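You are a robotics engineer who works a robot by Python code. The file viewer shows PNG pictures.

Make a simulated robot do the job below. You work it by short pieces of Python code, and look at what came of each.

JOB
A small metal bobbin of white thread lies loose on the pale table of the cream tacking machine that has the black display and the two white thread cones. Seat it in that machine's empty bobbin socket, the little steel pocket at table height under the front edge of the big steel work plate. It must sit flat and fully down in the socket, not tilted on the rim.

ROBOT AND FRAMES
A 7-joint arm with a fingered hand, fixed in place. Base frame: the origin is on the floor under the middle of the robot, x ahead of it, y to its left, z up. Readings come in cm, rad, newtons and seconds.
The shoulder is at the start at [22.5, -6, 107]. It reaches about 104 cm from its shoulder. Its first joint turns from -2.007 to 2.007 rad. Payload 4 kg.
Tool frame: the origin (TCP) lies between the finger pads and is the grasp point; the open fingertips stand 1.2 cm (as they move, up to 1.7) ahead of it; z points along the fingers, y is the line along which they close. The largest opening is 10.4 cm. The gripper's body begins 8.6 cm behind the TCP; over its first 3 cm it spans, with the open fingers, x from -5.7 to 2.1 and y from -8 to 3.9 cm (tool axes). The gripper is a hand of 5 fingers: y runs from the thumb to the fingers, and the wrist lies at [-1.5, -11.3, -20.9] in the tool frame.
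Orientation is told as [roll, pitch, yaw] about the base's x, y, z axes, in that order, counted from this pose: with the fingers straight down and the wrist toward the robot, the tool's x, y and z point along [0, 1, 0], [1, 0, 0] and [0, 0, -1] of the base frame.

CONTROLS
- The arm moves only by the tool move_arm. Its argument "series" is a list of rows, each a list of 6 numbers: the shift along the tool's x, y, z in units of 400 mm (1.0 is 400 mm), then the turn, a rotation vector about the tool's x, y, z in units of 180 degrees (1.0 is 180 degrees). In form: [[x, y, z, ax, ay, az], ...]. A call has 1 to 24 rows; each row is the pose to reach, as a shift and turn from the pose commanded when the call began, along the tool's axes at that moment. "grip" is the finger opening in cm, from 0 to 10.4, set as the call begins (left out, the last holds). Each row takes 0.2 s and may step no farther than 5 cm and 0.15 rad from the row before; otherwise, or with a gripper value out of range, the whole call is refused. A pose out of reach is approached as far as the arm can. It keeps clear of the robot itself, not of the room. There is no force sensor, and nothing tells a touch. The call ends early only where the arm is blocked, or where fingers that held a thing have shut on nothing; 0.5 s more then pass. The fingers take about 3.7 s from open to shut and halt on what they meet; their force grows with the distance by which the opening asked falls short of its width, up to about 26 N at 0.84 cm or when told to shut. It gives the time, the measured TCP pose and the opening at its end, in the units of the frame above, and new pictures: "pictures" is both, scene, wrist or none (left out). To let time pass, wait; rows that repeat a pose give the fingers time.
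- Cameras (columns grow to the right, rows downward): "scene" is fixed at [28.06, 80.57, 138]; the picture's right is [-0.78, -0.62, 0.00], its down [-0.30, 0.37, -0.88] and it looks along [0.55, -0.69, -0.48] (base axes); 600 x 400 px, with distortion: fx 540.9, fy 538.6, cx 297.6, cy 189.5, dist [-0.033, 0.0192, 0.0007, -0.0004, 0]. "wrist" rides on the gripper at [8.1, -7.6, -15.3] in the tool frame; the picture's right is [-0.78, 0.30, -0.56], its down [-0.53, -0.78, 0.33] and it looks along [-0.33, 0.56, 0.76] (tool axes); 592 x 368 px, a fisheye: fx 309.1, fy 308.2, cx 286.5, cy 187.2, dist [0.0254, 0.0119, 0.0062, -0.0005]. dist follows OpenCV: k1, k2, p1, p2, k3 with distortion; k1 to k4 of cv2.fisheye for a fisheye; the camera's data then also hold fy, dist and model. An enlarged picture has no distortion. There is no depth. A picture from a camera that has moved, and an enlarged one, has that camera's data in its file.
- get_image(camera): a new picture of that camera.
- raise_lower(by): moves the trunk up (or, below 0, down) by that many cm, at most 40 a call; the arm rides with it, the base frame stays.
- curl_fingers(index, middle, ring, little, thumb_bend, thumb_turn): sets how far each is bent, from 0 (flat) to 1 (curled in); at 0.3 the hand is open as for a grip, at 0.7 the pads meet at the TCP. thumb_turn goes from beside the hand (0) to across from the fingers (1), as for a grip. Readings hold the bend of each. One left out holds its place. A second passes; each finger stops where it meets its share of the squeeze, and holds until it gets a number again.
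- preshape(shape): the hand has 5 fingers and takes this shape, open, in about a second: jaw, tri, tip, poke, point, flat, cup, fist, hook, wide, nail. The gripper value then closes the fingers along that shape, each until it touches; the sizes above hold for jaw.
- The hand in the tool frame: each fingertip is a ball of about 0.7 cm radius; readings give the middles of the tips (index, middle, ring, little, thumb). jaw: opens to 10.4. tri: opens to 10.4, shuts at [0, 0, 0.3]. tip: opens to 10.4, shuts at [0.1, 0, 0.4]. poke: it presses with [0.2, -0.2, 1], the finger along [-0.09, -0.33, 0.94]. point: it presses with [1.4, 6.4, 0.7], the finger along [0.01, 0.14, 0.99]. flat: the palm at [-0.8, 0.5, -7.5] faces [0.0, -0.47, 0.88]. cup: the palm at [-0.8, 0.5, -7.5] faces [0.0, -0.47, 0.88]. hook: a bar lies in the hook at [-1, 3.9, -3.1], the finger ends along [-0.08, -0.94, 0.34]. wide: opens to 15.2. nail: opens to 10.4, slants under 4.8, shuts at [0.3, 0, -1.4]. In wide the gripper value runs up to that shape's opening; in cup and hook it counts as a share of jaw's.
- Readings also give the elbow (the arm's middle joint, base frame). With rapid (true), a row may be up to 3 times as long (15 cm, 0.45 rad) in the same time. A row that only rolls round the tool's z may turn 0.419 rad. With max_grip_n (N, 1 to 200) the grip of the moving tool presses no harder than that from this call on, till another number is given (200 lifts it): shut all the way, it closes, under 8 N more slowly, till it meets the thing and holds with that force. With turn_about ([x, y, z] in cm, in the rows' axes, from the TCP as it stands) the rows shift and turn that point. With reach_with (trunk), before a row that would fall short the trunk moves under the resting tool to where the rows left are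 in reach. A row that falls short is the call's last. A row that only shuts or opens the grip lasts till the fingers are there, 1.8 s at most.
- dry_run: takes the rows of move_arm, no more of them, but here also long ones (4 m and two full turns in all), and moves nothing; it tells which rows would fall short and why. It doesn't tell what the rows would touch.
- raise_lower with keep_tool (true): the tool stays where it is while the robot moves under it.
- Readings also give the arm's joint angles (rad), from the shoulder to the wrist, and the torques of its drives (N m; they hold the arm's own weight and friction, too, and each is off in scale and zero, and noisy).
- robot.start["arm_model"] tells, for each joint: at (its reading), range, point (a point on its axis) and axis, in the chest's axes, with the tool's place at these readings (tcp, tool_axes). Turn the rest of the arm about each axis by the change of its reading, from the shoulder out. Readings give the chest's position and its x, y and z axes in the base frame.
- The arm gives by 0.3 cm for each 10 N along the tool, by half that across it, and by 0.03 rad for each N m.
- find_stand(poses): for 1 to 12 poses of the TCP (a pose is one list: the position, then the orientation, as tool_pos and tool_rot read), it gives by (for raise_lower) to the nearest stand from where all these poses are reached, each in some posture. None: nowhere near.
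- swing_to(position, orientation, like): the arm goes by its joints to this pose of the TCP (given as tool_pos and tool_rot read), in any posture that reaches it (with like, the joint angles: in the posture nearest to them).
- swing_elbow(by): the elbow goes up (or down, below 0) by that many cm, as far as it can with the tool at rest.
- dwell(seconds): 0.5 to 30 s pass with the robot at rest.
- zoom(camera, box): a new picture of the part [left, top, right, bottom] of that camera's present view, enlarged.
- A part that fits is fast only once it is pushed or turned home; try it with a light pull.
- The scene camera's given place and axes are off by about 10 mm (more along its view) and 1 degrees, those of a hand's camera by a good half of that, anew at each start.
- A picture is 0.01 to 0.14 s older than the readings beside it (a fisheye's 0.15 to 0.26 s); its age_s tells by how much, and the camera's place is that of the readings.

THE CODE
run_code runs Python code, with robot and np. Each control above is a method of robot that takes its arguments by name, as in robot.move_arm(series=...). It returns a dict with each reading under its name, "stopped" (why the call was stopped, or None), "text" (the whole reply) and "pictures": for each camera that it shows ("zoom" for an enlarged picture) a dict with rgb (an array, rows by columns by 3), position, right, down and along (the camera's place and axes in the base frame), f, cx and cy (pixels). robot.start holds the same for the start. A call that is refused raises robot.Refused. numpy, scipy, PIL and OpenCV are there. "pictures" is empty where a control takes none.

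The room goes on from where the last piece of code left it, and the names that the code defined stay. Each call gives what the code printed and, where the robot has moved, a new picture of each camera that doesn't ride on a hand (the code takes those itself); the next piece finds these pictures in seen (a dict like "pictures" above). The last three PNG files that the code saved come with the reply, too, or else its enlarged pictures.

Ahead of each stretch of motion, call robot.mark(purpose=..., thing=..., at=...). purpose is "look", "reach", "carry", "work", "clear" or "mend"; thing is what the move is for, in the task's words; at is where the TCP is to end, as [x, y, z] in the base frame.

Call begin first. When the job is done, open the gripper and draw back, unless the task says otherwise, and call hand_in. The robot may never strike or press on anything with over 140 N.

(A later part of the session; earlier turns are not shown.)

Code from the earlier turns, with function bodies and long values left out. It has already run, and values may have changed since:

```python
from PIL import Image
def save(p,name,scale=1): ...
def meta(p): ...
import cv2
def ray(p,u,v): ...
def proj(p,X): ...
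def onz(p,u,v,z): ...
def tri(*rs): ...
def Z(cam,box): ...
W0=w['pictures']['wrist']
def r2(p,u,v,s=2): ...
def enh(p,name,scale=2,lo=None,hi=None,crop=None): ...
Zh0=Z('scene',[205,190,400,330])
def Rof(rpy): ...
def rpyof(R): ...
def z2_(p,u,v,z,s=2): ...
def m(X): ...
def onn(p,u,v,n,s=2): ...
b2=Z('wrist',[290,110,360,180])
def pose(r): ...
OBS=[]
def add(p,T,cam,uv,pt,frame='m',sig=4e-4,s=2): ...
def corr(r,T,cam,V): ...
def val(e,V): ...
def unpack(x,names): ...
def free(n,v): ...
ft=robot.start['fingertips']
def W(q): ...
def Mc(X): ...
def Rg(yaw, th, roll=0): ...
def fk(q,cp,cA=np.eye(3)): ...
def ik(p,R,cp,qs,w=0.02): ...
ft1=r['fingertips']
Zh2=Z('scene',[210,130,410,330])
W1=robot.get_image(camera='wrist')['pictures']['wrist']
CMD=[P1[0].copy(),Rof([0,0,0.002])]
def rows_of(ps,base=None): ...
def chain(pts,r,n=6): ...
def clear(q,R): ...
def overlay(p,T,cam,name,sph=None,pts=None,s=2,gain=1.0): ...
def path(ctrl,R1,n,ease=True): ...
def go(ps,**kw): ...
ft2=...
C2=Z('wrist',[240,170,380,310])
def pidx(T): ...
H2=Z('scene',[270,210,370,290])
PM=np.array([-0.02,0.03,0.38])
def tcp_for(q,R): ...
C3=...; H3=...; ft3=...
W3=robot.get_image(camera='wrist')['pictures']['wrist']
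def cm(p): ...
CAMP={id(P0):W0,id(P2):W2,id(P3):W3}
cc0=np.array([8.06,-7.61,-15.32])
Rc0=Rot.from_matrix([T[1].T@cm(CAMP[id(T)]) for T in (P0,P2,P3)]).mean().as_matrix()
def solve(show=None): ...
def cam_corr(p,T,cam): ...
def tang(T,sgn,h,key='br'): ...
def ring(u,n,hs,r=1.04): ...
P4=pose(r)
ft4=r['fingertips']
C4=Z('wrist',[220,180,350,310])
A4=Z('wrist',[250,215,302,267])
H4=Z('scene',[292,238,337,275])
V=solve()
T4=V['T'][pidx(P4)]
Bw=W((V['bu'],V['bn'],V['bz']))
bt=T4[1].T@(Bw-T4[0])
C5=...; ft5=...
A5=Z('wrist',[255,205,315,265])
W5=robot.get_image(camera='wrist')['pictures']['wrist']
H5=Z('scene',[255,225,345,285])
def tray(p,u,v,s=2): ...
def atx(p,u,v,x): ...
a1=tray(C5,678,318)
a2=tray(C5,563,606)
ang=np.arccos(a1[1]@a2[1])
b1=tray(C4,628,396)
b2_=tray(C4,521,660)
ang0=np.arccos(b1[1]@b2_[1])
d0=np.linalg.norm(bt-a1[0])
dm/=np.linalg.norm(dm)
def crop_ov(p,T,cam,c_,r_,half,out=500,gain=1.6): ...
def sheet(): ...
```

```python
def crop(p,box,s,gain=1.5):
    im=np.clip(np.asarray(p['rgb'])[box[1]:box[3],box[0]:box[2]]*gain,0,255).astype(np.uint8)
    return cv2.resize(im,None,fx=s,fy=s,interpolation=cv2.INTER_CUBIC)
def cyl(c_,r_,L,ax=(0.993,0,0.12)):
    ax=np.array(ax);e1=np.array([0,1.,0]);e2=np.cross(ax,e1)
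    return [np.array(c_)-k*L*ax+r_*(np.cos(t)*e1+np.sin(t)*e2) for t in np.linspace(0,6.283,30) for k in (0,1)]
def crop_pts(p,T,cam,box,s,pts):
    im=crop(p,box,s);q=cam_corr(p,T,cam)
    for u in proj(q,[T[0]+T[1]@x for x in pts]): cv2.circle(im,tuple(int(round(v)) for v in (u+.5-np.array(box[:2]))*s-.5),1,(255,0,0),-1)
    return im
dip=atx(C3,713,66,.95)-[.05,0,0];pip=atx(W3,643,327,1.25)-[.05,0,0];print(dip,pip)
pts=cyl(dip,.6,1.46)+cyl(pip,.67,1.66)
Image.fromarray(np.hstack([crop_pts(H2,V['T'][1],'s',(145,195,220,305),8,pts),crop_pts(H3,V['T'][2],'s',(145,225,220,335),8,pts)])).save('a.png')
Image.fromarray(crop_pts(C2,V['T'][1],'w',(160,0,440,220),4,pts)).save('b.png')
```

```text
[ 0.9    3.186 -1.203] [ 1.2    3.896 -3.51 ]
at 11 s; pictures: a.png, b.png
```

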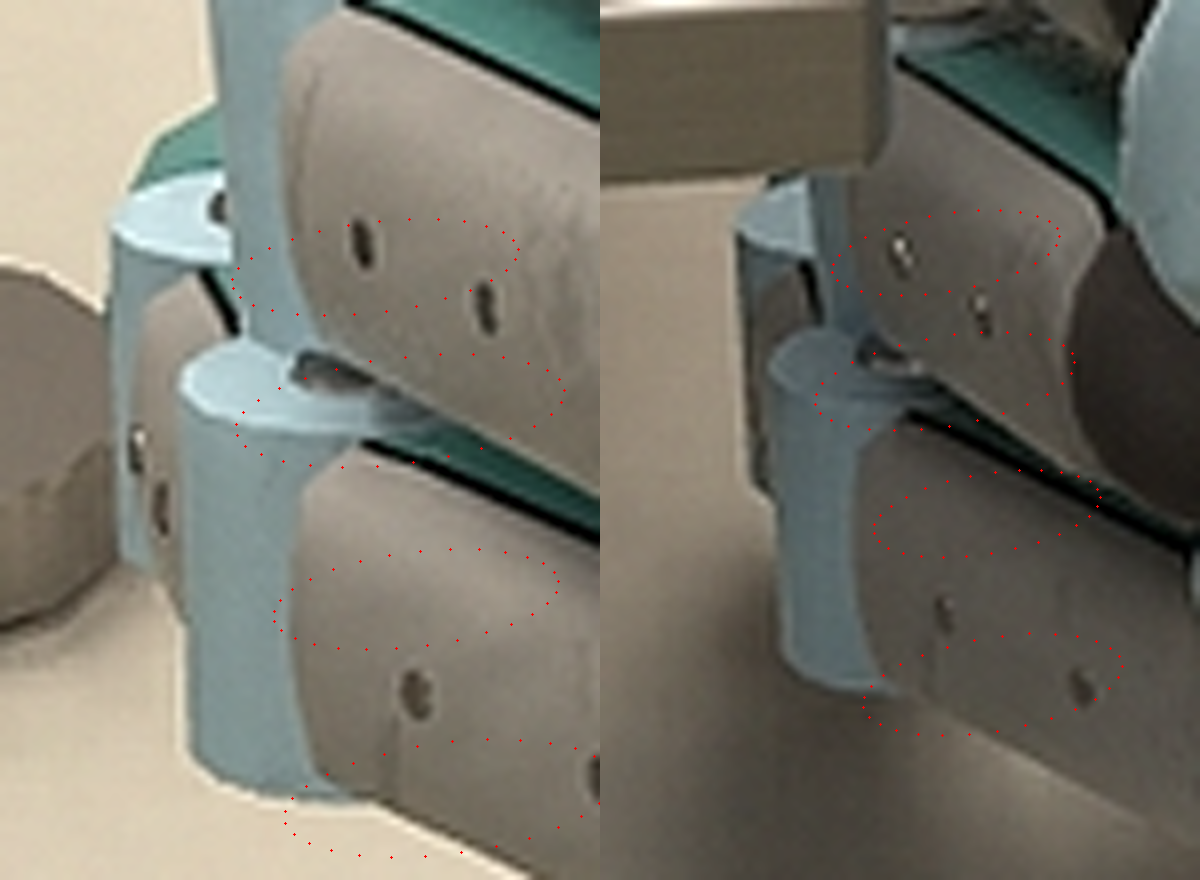

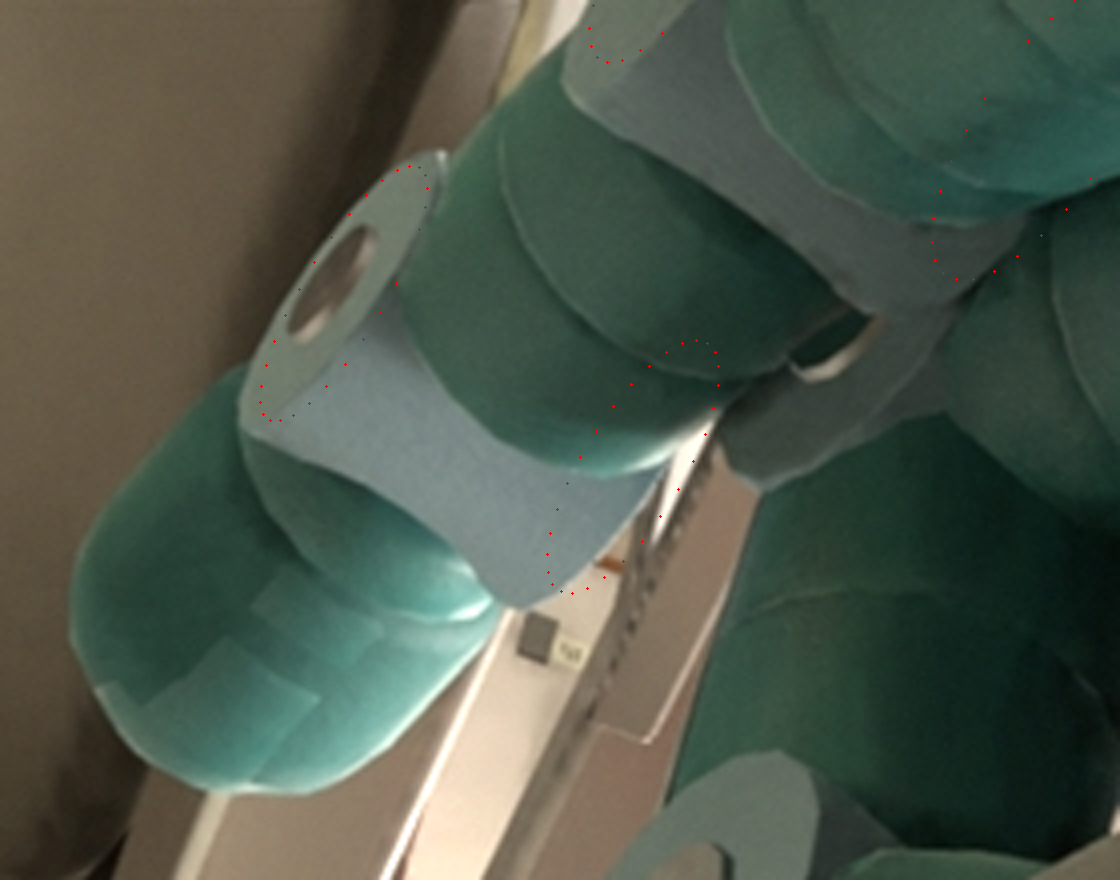

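```python
robot.mark(purpose='mend',thing='bobbin',at=[float(v) for v in CMD[0]])
r=go([(CMD[0],CMD[1])],grip=3.0);P6=pose(r);ft6=r['fingertips']
C6=Z('wrist',[220,160,350,310]);CAMP[id(P6)]=C6
overlay(C6,CMD,'w','a.png',[(np.array(ft6[0]),.78),(np.array(ft6[4]),.85)],None,gain=1.5)
A6=Z('wrist',[255,205,315,265]);enh(A6,'b.png')
H6=Z('scene',[255,235,340,290]);enh(H6,'c.png')
```

```text
time: 12.0
tool_pos: [83.45, 15.52, 76.98]
tool_rot: [-1.146, 0.032, 1.048]
finger_gap: 2.87
shape: tip
bend: [0.57, 0.93, 0.95, 0.97, 0.59, 1.0]
fingertips: [[-0.07, 2.22, 0.39], [-0.87, -0.41, -4.78], [-2.51, -0.64, -5.63], [-3.72, -0.83, -6.19], [0.03, -2.35, 0.38]]
joint angles: [-0.89, 1.131, -0.457, 2.04, -2.791, 1.028, 2.218]
joint torques: [0.32, -28.4, -5.68, -1.6, 0.77, 1.08, 0.4]
elbow: [49.16, 23.86, 121.82]
joints allow a turn about the tool's z of: [1.745, -0.175]
trunk travel left (down, up): [-60.5, 30.5]
chest position: [22.59, -0.02, 106.94]
chest axes: [[1.0, 0.0, -0.001], [0.0, 1.0, -0.0005], [0.001, 0.0005, 1.0]]
stopped None err [-0.062  0.044 -0.051] [-0.     0.001  0.001] mach [-17.242  -7.598   0.966]
at 12 s; pictures: scene, a.png, b.png, c.png
```

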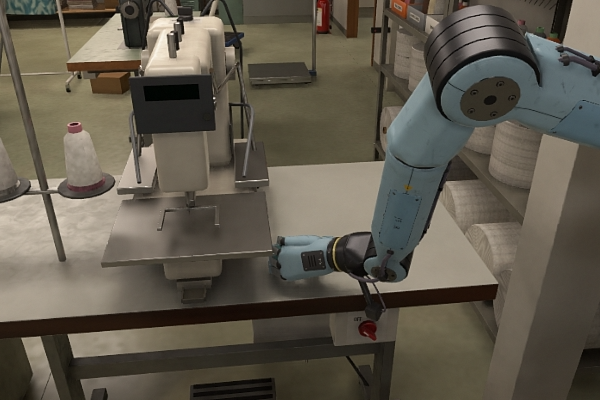

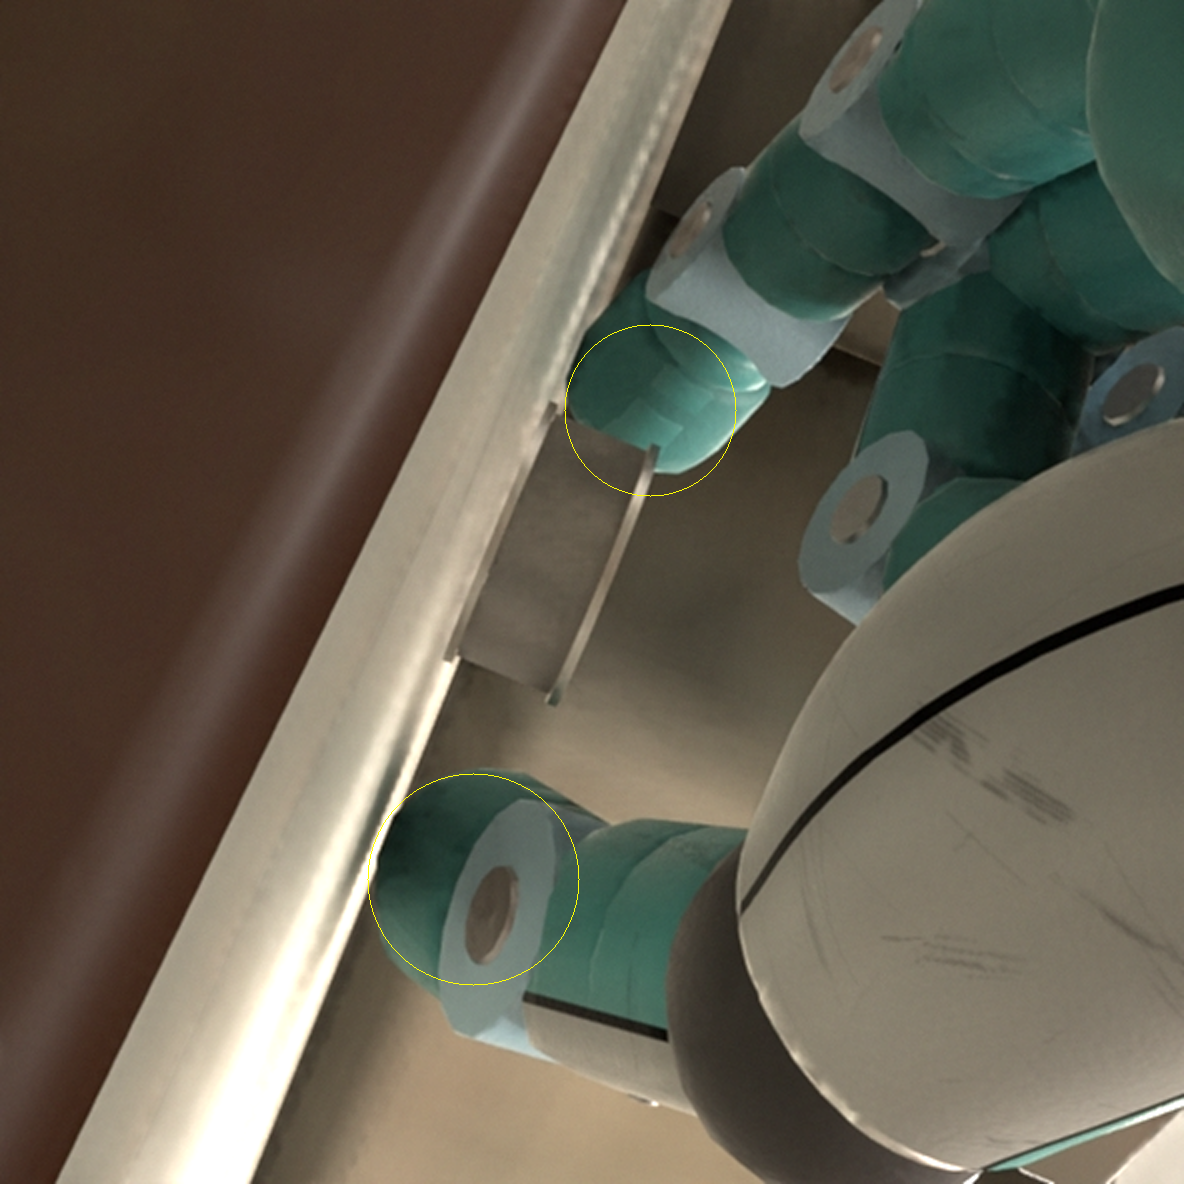

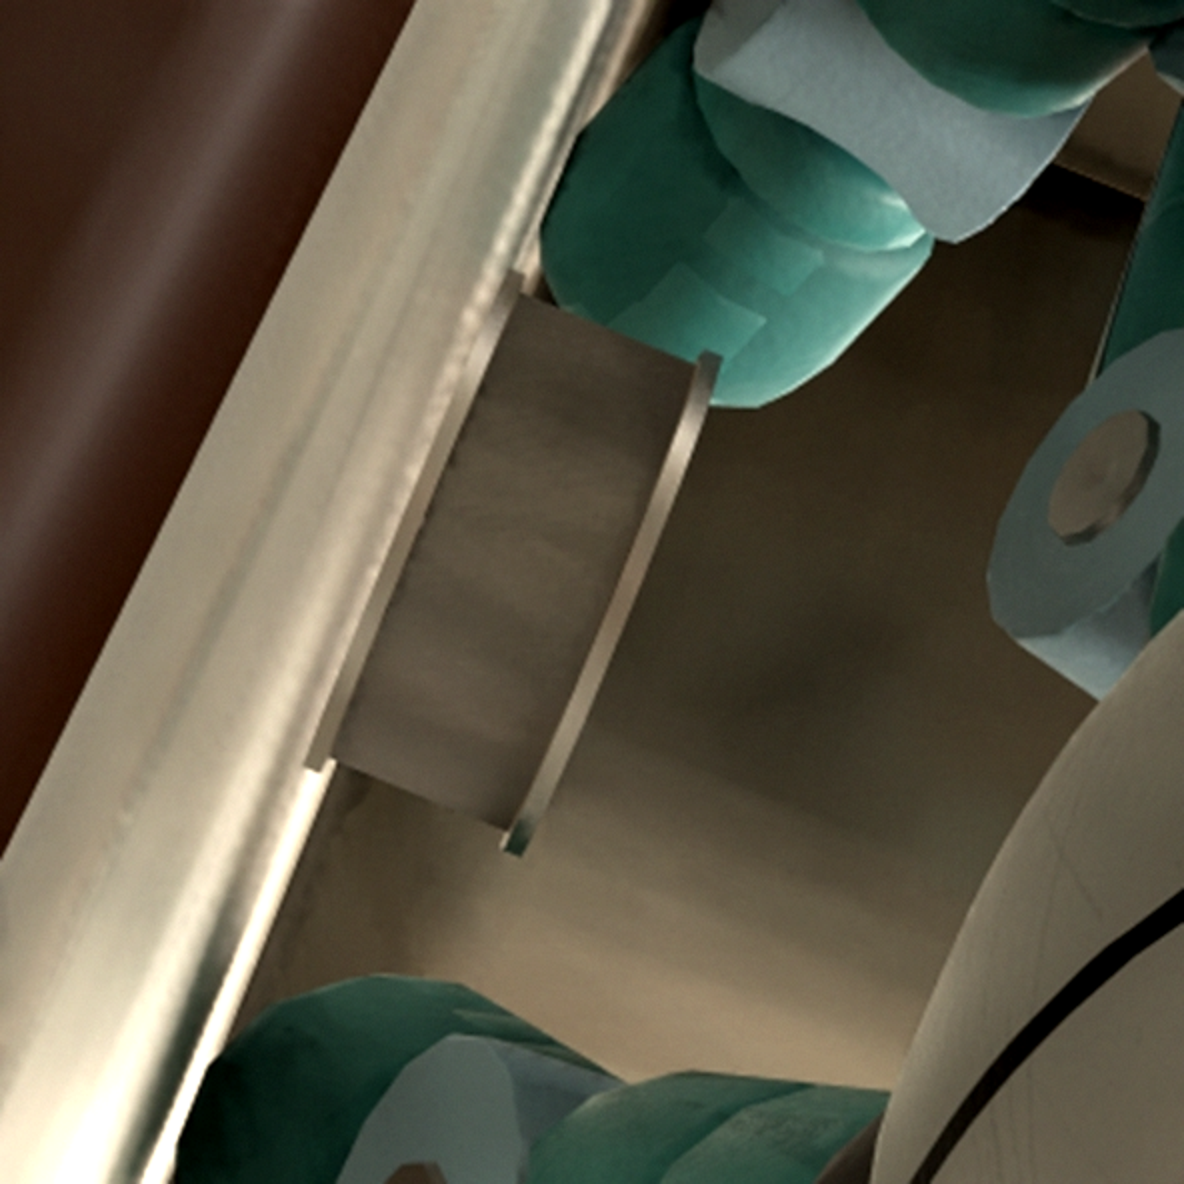

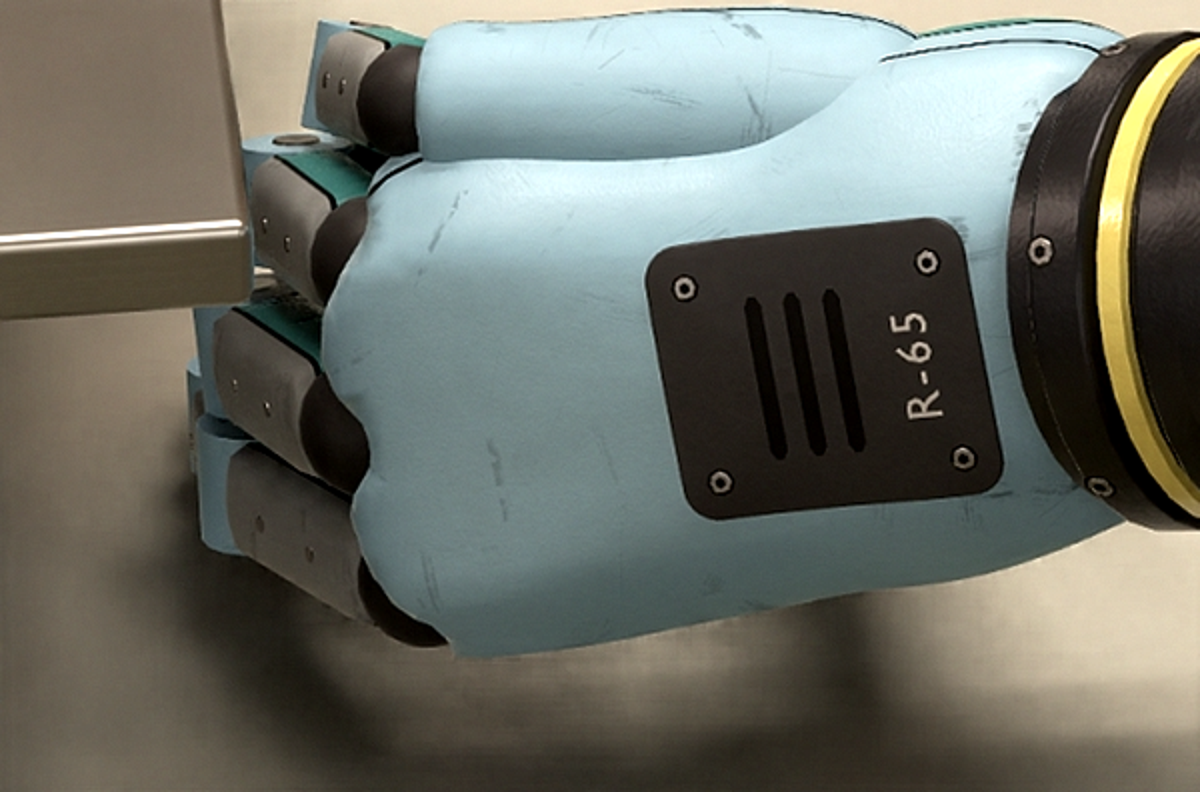

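```python
nom={0:[0.6,5.9,0.3],4:[0,-5.99,0.2],2:[-2.8,5.98,-0.03]}
OB2=[]
for o in OBS:
    o=list(o)
    for i,vv in nom.items():
        if o[4] is ft[i]: o[4]=vv
    if o[4] is ft2[0] or o[4] is ft2[4]: o[5]=7e-3
    OB2.append(tuple(o))
OBS[:]=OB2
for i,o in enumerate(OBS):
    if o[3]=='t' and not isinstance(o[4][0],str): print(i,o[2],o[4],o[5])
def fitcone(p,uvs,s=2):
    D=np.array([Rc0@cm(p).T@r2(p,u,v,s)[1] for u,v in uvs]);a_=np.linalg.lstsq(D,np.ones(len(D)),rcond=None)[0];n=np.linalg.norm(a_);return a_/n,np.arccos(1/n)
di,ai=fitcone(b2,[(212,772),(160,798),(104,849),(83,908),(86,968),(118,1024),(170,1072),(237,1091)])
ct=proj(cam_corr(W0,V['T'][0],'w'),V['T'][0][0]+V['T'][0][1]@np.array(ft[4]))[0]
dt,at_=fitcone(W0,[ct+(np.array(q)-200)*48/400 for q in [(180,62),(110,112),(76,195),(95,275),(155,322),(215,333),(280,322)]],1)
print('angle',np.arccos(di@dt),'radii',ai,at_)
c_=cc0+V['wp'];vd=(PM-c_)/np.linalg.norm(PM-c_)
for e in (0,.2,.4,.6):
    u=np.array(nom[0])-(c_-e*vd);v=np.array(nom[4])-(c_-e*vd);print(e,np.arccos(u@v/np.linalg.norm(u)/np.linalg.norm(v)),ai*np.linalg.norm(u),at_*np.linalg.norm(v))
di3,ai3=fitcone(C3,[(600,175),(575,210),(570,252),(590,295),(620,326),(655,343),(705,343)])
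dt3,at3=fitcone(C3,[(497,769),(450,764),(410,771),(378,783),(340,826),(325,868),(324,920)])
print(np.arccos(di3@dt3),ai3,at3)
for e in (0,.2,.4,.6):
    u=np.array(ft3[0])-(c_-e*vd);v=np.array(ft3[4])-(c_-e*vd);print(e,np.arccos(u@v/np.linalg.norm(u)/np.linalg.norm(v)),ai3*np.linalg.norm(u),at3*np.linalg.norm(v))
def bob_tool(p,t1,t2,m1,m2):
    o,a1=tray(p,*t1);_,a2=tray(p,*t2);dm=a1+a2;dm/=np.linalg.norm(dm)
    w1=np.arccos(a1@a2);w2=np.arccos(tray(p,*m1)[1]@tray(p,*m2)[1]);return o,dm,w1,w2
o,dm4,w14,w24=bob_tool(A4,(784,366),(606,808),(685,340),(516,752))
o,dm6,w16,w26=bob_tool(A6,(723,359),(521,857),(607,328),(420,794))
print(d0*w14/w16,d0*w24/w26,o+dm6*d0*w14/w16)
```

```text
44 s [0.6, 5.9, 0.3] 0.003
45 s [0, -5.99, 0.2] 0.004
46 s [-2.8, 5.98, -0.03] 0.003
47 w [0.6, 5.9, 0.3] 0.008
48 w [0, -5.99, 0.2] 0.012
63 w [-0.02, 2.64, 0.39] 0.007
64 w [-0.02, -2.71, 0.34] 0.007
angle 0.5468733111126168 radii 0.035936093161864344 0.05243365225213622
0 0.5526211673963152 0.8119822960506434 0.9542418766752989
0.2 0.5472054894572816 0.8189509487226048 0.9642505096594965
0.4 0.5418932093206289 0.8259233475032492 0.9742692002662721
0.6 0.5366814501701571 0.8328993983138844 0.9842976413806159
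0.25139951035435537 0.039145804491672744 0.045698314280222224
0 0.24619056630704775 0.8251490820636048 0.8659107776468514
0.2 0.2437443005882463 0.8329281020948027 0.8749712569167546
0.4 0.241346056467515 0.8407080530177136 0.8840333663896632
0.6 0.23899443718871466 0.8484889092257855 0.89309705644137
17.47917583103171 17.479001115345543 [ 0.916 -0.57  -1.819]
at 12 s; pictures: none, as the robot has not moved
```

```python
E=0.2
V['wp']=V['wp']-E*vd
CMD[0]=CMD[0]+CMD[1]@(E*vd)      # same camera place in the room, tool frame moved along the view
bt6=cc0+V['wp']+dm6*d0*w14/w16
Bw=CMD[0]+CMD[1]@bt6;qb=Mc(Bw);print('bobbin',bt6,qb,'pinch now',Mc(CMD[0]+CMD[1]@np.array([0,0,.38])))
PM=np.array([0,0,0.42])
hnow=Mc(CMD[0]+CMD[1]@PM)[2]
RG=Rg(60,66,-1.2)
pg=tcp_for((qb[0],qb[1],hnow-0.17),RG);print(pg-CMD[0],clear(Mc(pg),RG))
ps=path([(CMD[0]+pg)/2+[0,0,.15],pg],RG,4)
robot.mark(purpose='mend',thing='bobbin',at=[float(v) for v in pg])
r=go(ps);P7=pose(r);ft7=r['fingertips']
C7=Z('wrist',[220,160,350,310])
overlay(C7,CMD,'w','a.png',[(np.array(ft7[0]),.8),(np.array(ft7[4]),.87)],ring(qb[0],qb[1],(0,.9)),gain=1.5)
A7=Z('wrist',[255,205,315,265]);enh(A7,'b.png')
H7=Z('scene',[255,240,340,295]);enh(H7,'c.png')
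```

```text
bobbin [ 0.999 -0.649 -1.982] [-18.297  -5.848   0.948] pinch now [-17.024  -8.166   0.866]
[-2.577  0.741 -0.172] {'middle-table': 2.0}
time: 13.2
tool_pos: [80.87, 16.05, 76.79]
tool_rot: [-1.15, 0.015, 1.048]
finger_gap: 2.88
shape: tip
bend: [0.58, 0.93, 0.95, 0.97, 0.59, 1.0]
fingertips: [[-0.07, 2.22, 0.39], [-0.87, -0.41, -4.78], [-2.53, -0.62, -5.55], [-3.72, -0.83, -6.19], [0.03, -2.35, 0.38]]
joint angles: [-0.934, 1.131, -0.445, 2.096, -2.747, 1.082, 2.232]
joint torques: [-0.21, -26.62, -4.55, -0.45, 0.72, 0.88, 0.38]
elbow: [47.88, 25.09, 121.86]
joints allow a turn about the tool's z of: [1.571, -0.175]
trunk travel left (down, up): [-60.5, 30.5]
chest position: [22.55, -0.02, 106.82]
chest axes: [[1.0, -0.0001, -0.0009], [0.0001, 1.0, -0.0005], [0.0009, 0.0005, 1.0]]
stopped None err [-0.264 -0.144 -0.075] [ 0.006 -0.001  0.001] mach [-18.678  -5.39    0.776]
at 13 s; pictures: scene, a.png, b.png, c.png
```

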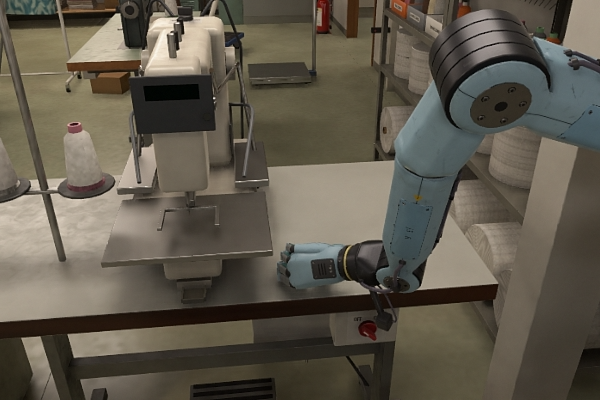

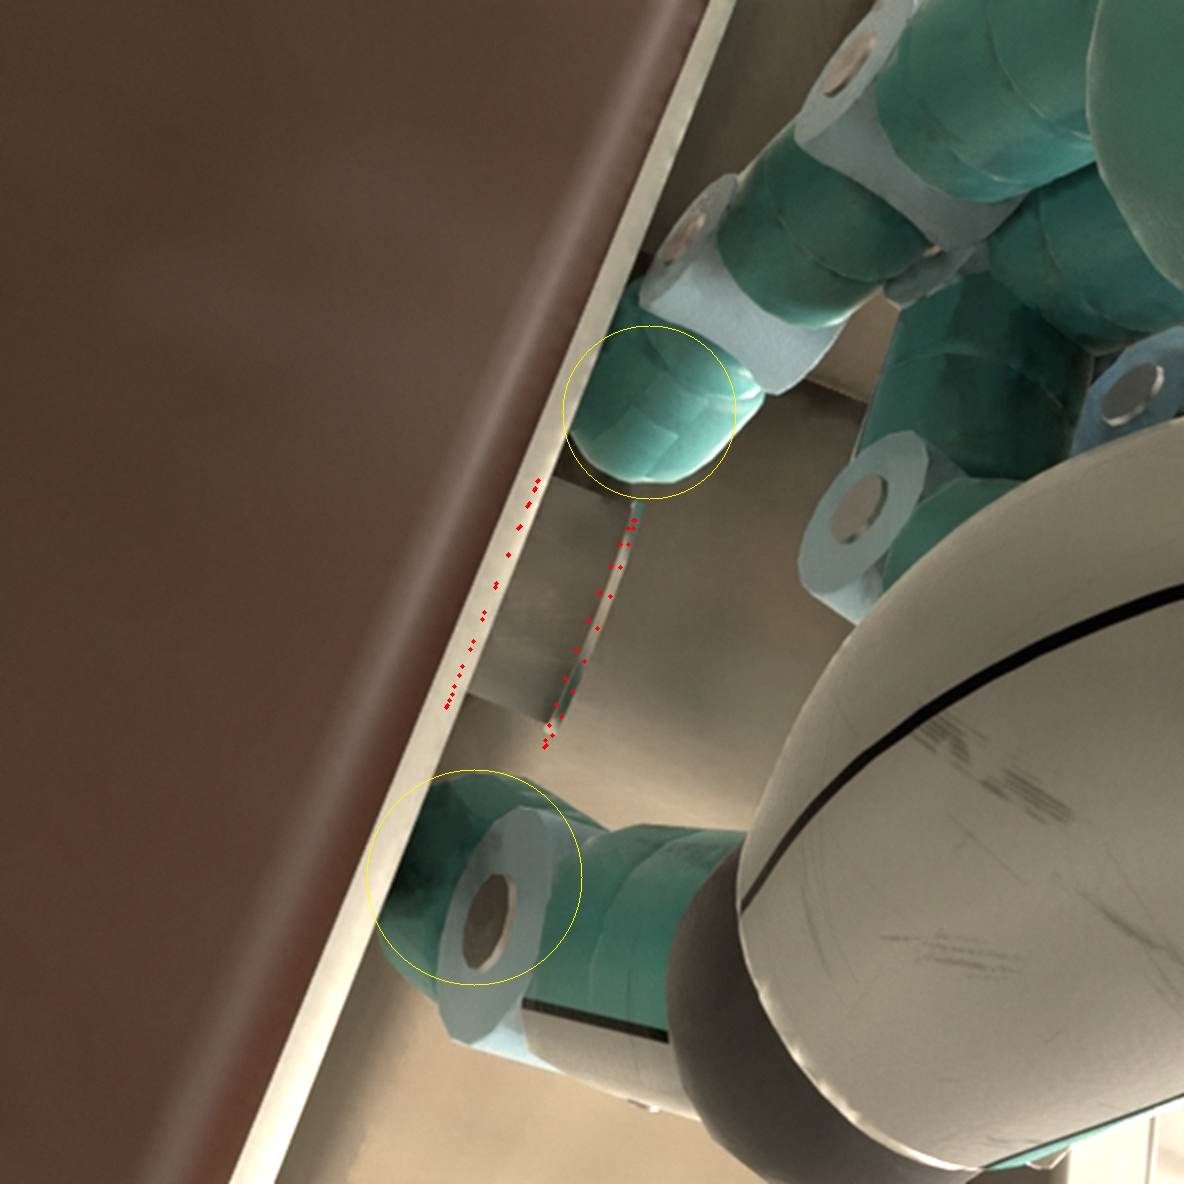

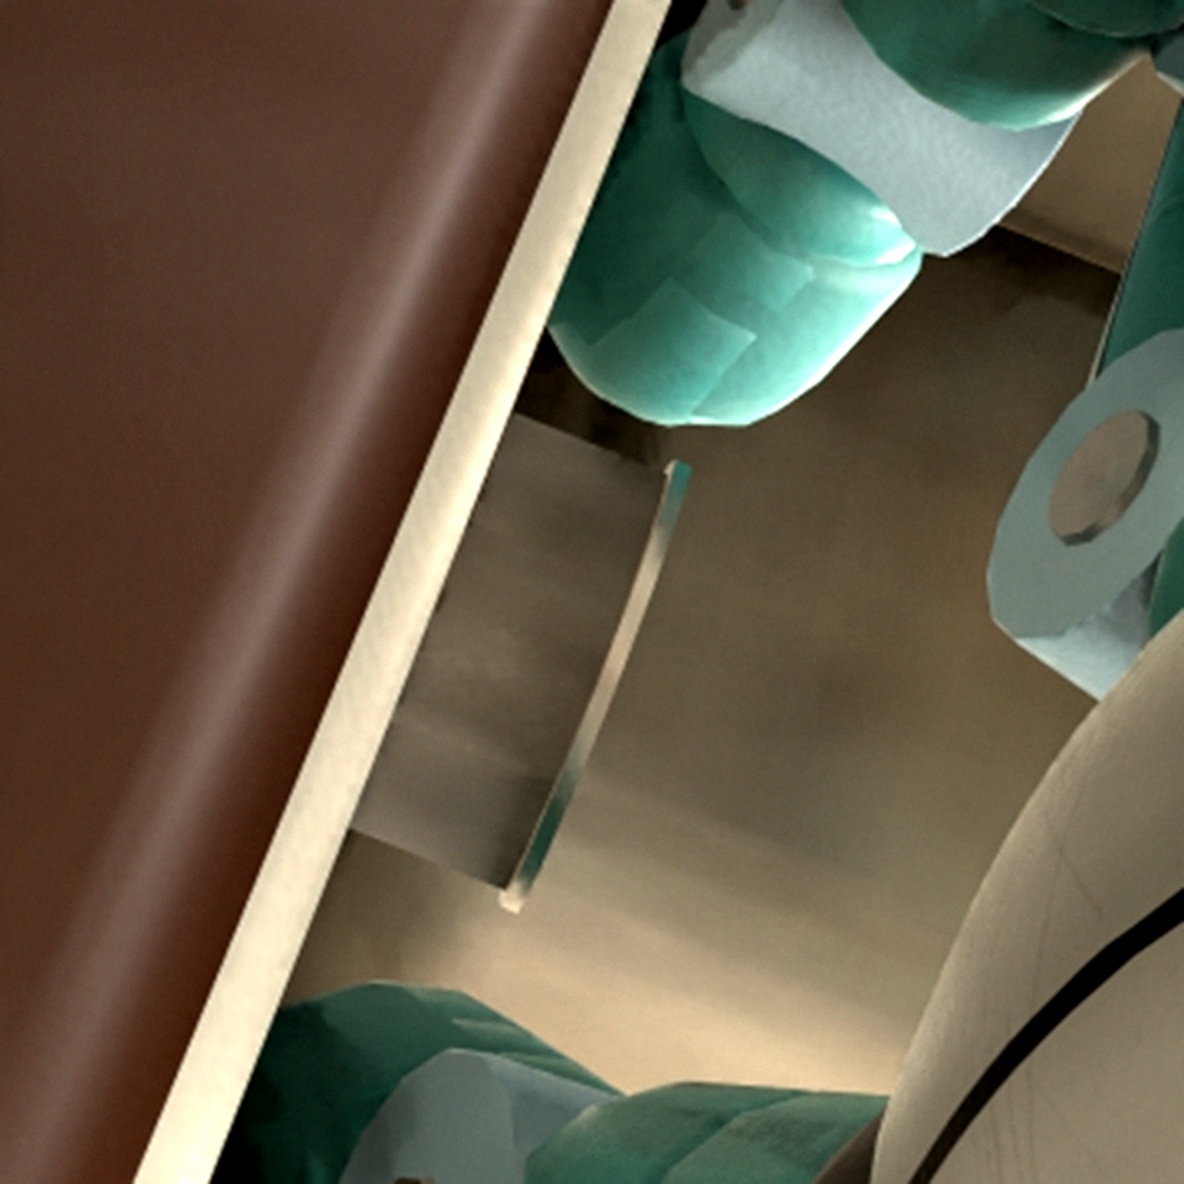

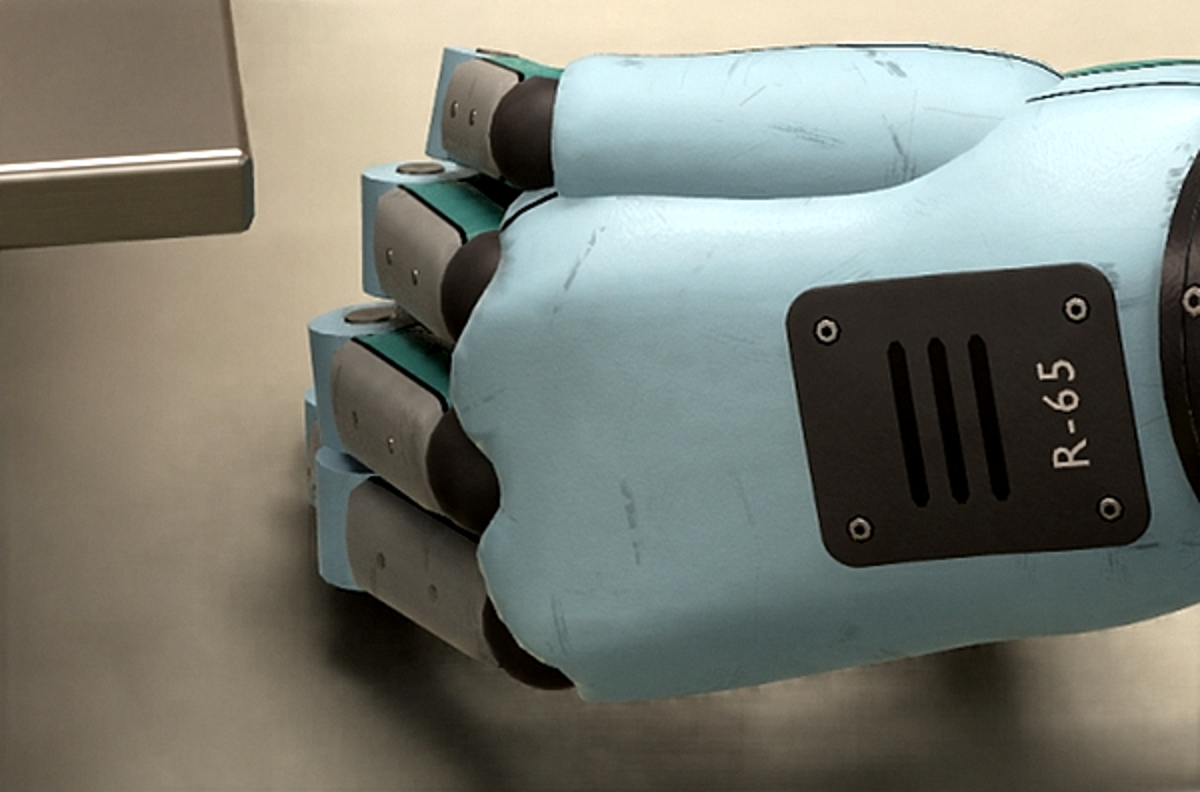

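```python
def bobpos(p,t1,t2,m1,m2):
    o,dm,w1,w2=bob_tool(p,t1,t2,m1,m2);d1,d2=d0*w14/w1,d0*w24/w2
    print('depth',d1,d2);return o+dm*(d1+d2)/2
bt7=bobpos(A7,(692,467),(520,914),(592,443),(428,859))
up=CMD[1].T@[0,0,1.];fw=np.cross(up,[0,1,0]);fw*=np.sign(fw[2])
mid=(np.array(ft7[0])+np.array(ft7[4]))/2
print(bt7,'ahead',(bt7-mid)@fw,'top above tips',(bt7-ft7[0])@up,(bt7-ft7[4])@up)
di7,ai7=fitcone(A7,[(548,326),(577,378),(615,405),(668,426),(745,425),(815,385)])
dt7,at7=fitcone(A7,[(460,988),(380,982),(325,995),(282,1006)])
o=cc0+V['wp']
for f,d_ in ((ft7[0],di7),(ft3[0],di3),(ft3[4],dt3),(nom[0],di),(nom[4],dt)):
    d_=V['wR']@d_;print(f,o+d_*((np.array(f)-o)@d_))
```

```text
depth 19.727250015983007 19.743590544193598
[-0.065 -0.04  -0.057] ahead -0.385541327282895 top above tips 0.22414253865147482 0.2157037155971734
[-0.07, 2.22, 0.39] [-0.014  2.321  0.356]
[-0.02, 2.64, 0.39] [-0.029  2.725  0.33 ]
[-0.02, -2.71, 0.34] [-0.051 -2.766  0.342]
[0.6, 5.9, 0.3] [0.592 5.989 0.22 ]
[0, -5.99, 0.2] [-0.073 -5.891  0.15 ]
at 13 s; pictures: none, as the robot has not moved
```

```python
scr=[np.array([V[k+'x'],V[k+'y'],V[k+'z']])-E*vd for k in ('scra','scrb','scrc','scrd','scre')]
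T6=(T4[0]+T4[1]@(E*vd),T4[1])
print((proj(cam_corr(H6,T6,'s'),[T6[0]+T6[1]@x for x in scr])+.5)*2-.5-np.array([(684,288),(927,262),(721,483),(963,458),(1041,251)]))
print((proj(cam_corr(H7,CMD,'s'),[CMD[0]+CMD[1]@x for x in scr])+.5)*2-.5-np.array([(826,331),(1076,309),(860,528),(1110,509),(1195,300)]),H7['f']*2/95)
F7=Z('wrist',[266,220,298,256]);enh(F7,'a.png');print(meta(F7))
def upright(p,c_,ang,half=150,s=4):
    M=cv2.getRotationMatrix2D((c_[0]/2,c_[1]/2),ang,s);M[:,2]+=np.array([half*s,half*s/2.4])-np.array(c_)/2
    return cv2.warpAffine(np.clip(np.asarray(p['rgb'])*2.0,0,255).astype(np.uint8),M,(2*half*s,int(half*s/1.2)),flags=cv2.INTER_CUBIC)
Image.fromarray(np.vstack([upright(A4,(600,548),112),upright(A6,(514,561),112),upright(A7,(510,651),111)])).save('b.png')
```

```text
[[-1.512 -1.939]
 [-2.315 -1.468]
 [-2.615 -2.944]
 [-2.391 -1.245]
 [-3.08  -1.295]]
[[-1.683  7.677]
 [-1.851  7.447]
 [-1.382  8.667]
 [-1.606  7.7  ]
 [-2.685  8.061]] 80.24631578947368
{'position': array([62.19, 18.09, 75.75]), 'right': array([-0.011,  0.365,  0.931]), 'down': array([ 0.065, -0.929,  0.365]), 'along': array([ 0.998,  0.065, -0.013]), 'f': 2208.4, 'cx': 328.4, 'cy': -72.7, 'age_s': 0.201}
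at 13 s; pictures: a.png, b.png
```

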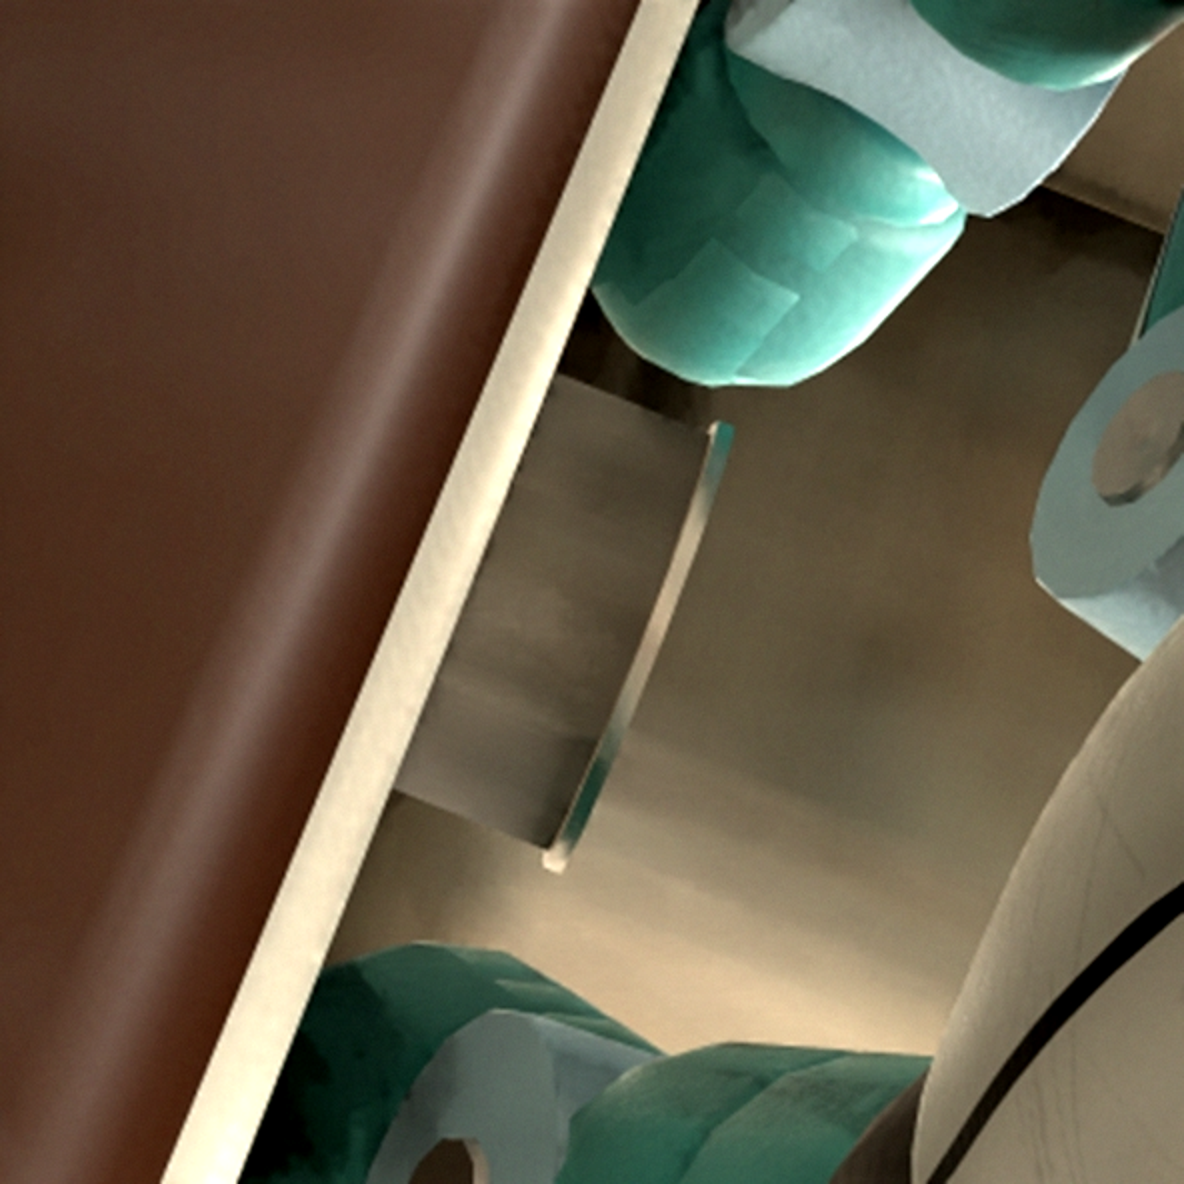

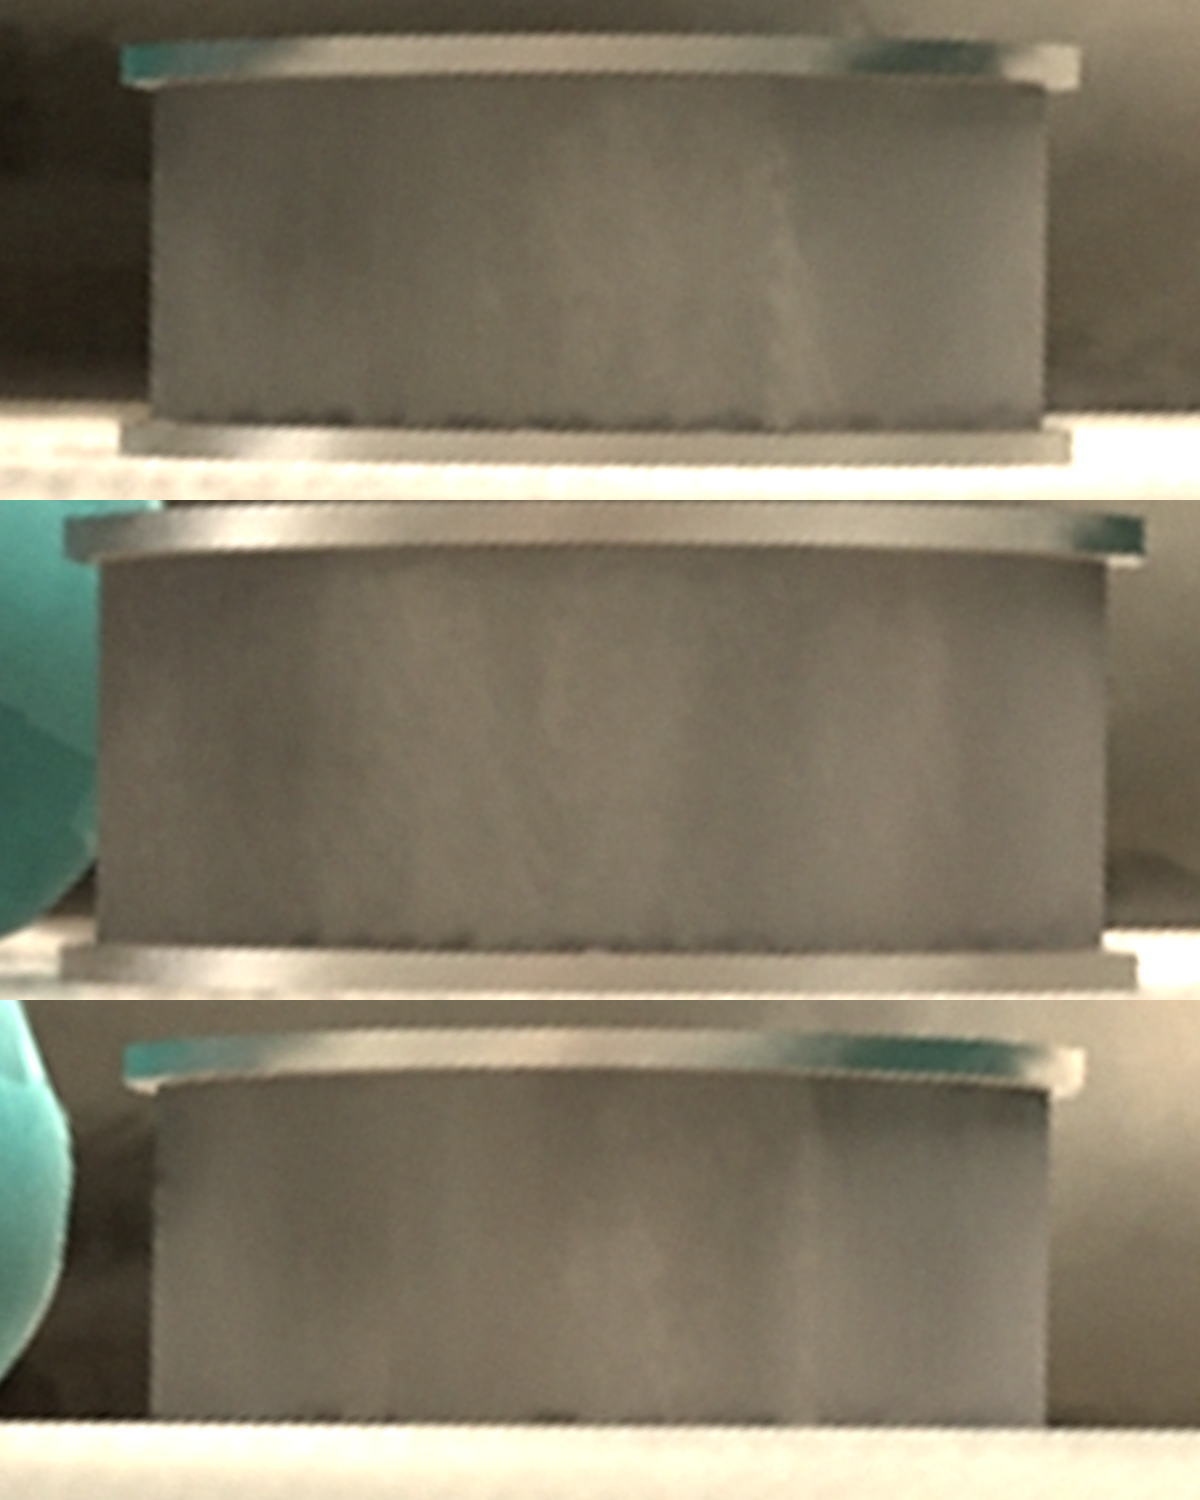

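```python
pg=CMD[0]+CMD[1]@(-0.38*fw+np.array([0,-0.02,0]))
robot.mark(purpose='mend',thing='bobbin',at=[float(v) for v in pg])
r=go([(pg,CMD[1])]);P8=pose(r);ft8=r['fingertips']
A8=Z('wrist',[255,205,315,265]);enh(A8,'b.png')
H8=Z('scene',[255,240,340,295])
def shift(p,q,box):
    g=lambda z:cv2.cvtColor(np.asarray(z['rgb']).astype(np.uint8),cv2.COLOR_RGB2GRAY).astype(np.float32)
    t=g(p)[box[1]:box[3],box[0]:box[2]];R=cv2.matchTemplate(g(q),t,cv2.TM_CCOEFF_NORMED);_,mx,_,(x,y)=cv2.minMaxLoc(R)
    f=lambda a,b,c:(a-c)/(2*(a-2*b+c))
    return x+f(*R[y,x-1:x+2])-box[0],y+f(*R[y-1:y+2,x])-box[1],mx
print(shift(H7,H8,(390,130,580,285)),'px per cm 40')
Image.fromarray(np.vstack([upright(A7,(510,651),111),upright(A8,(500,681),111)])).save('a.png')
```

```text
time: 13.8
tool_pos: [80.66, 16.44, 76.8]
tool_rot: [-1.15, 0.015, 1.048]
finger_gap: 2.87
shape: tip
bend: [0.58, 0.93, 0.95, 0.97, 0.59, 1.0]
fingertips: [[-0.07, 2.22, 0.39], [-0.87, -0.41, -4.78], [-2.53, -0.62, -5.55], [-3.72, -0.83, -6.19], [0.03, -2.35, 0.38]]
joint angles: [-0.939, 1.129, -0.442, 2.101, -2.74, 1.084, 2.229]
joint torques: [-0.24, -27.57, -4.41, -0.34, 0.72, 0.88, 0.4]
elbow: [47.38, 25.29, 121.87]
joints allow a turn about the tool's z of: [1.571, -3.665]
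trunk travel left (down, up): [-60.5, 30.5]
chest position: [22.55, -0.02, 106.82]
chest axes: [[1.0, 0.0, -0.0009], [0.0, 1.0, -0.0005], [0.0009, 0.0005, 1.0]]
stopped None err [-0.135  0.073 -0.065] [ 0.006 -0.001  0.001] mach [-18.549  -4.967   0.786]
(np.float32(8.755463), np.float32(11.225174), 0.9834630489349365) px per cm 40
at 14 s; pictures: scene, b.png, a.png
```

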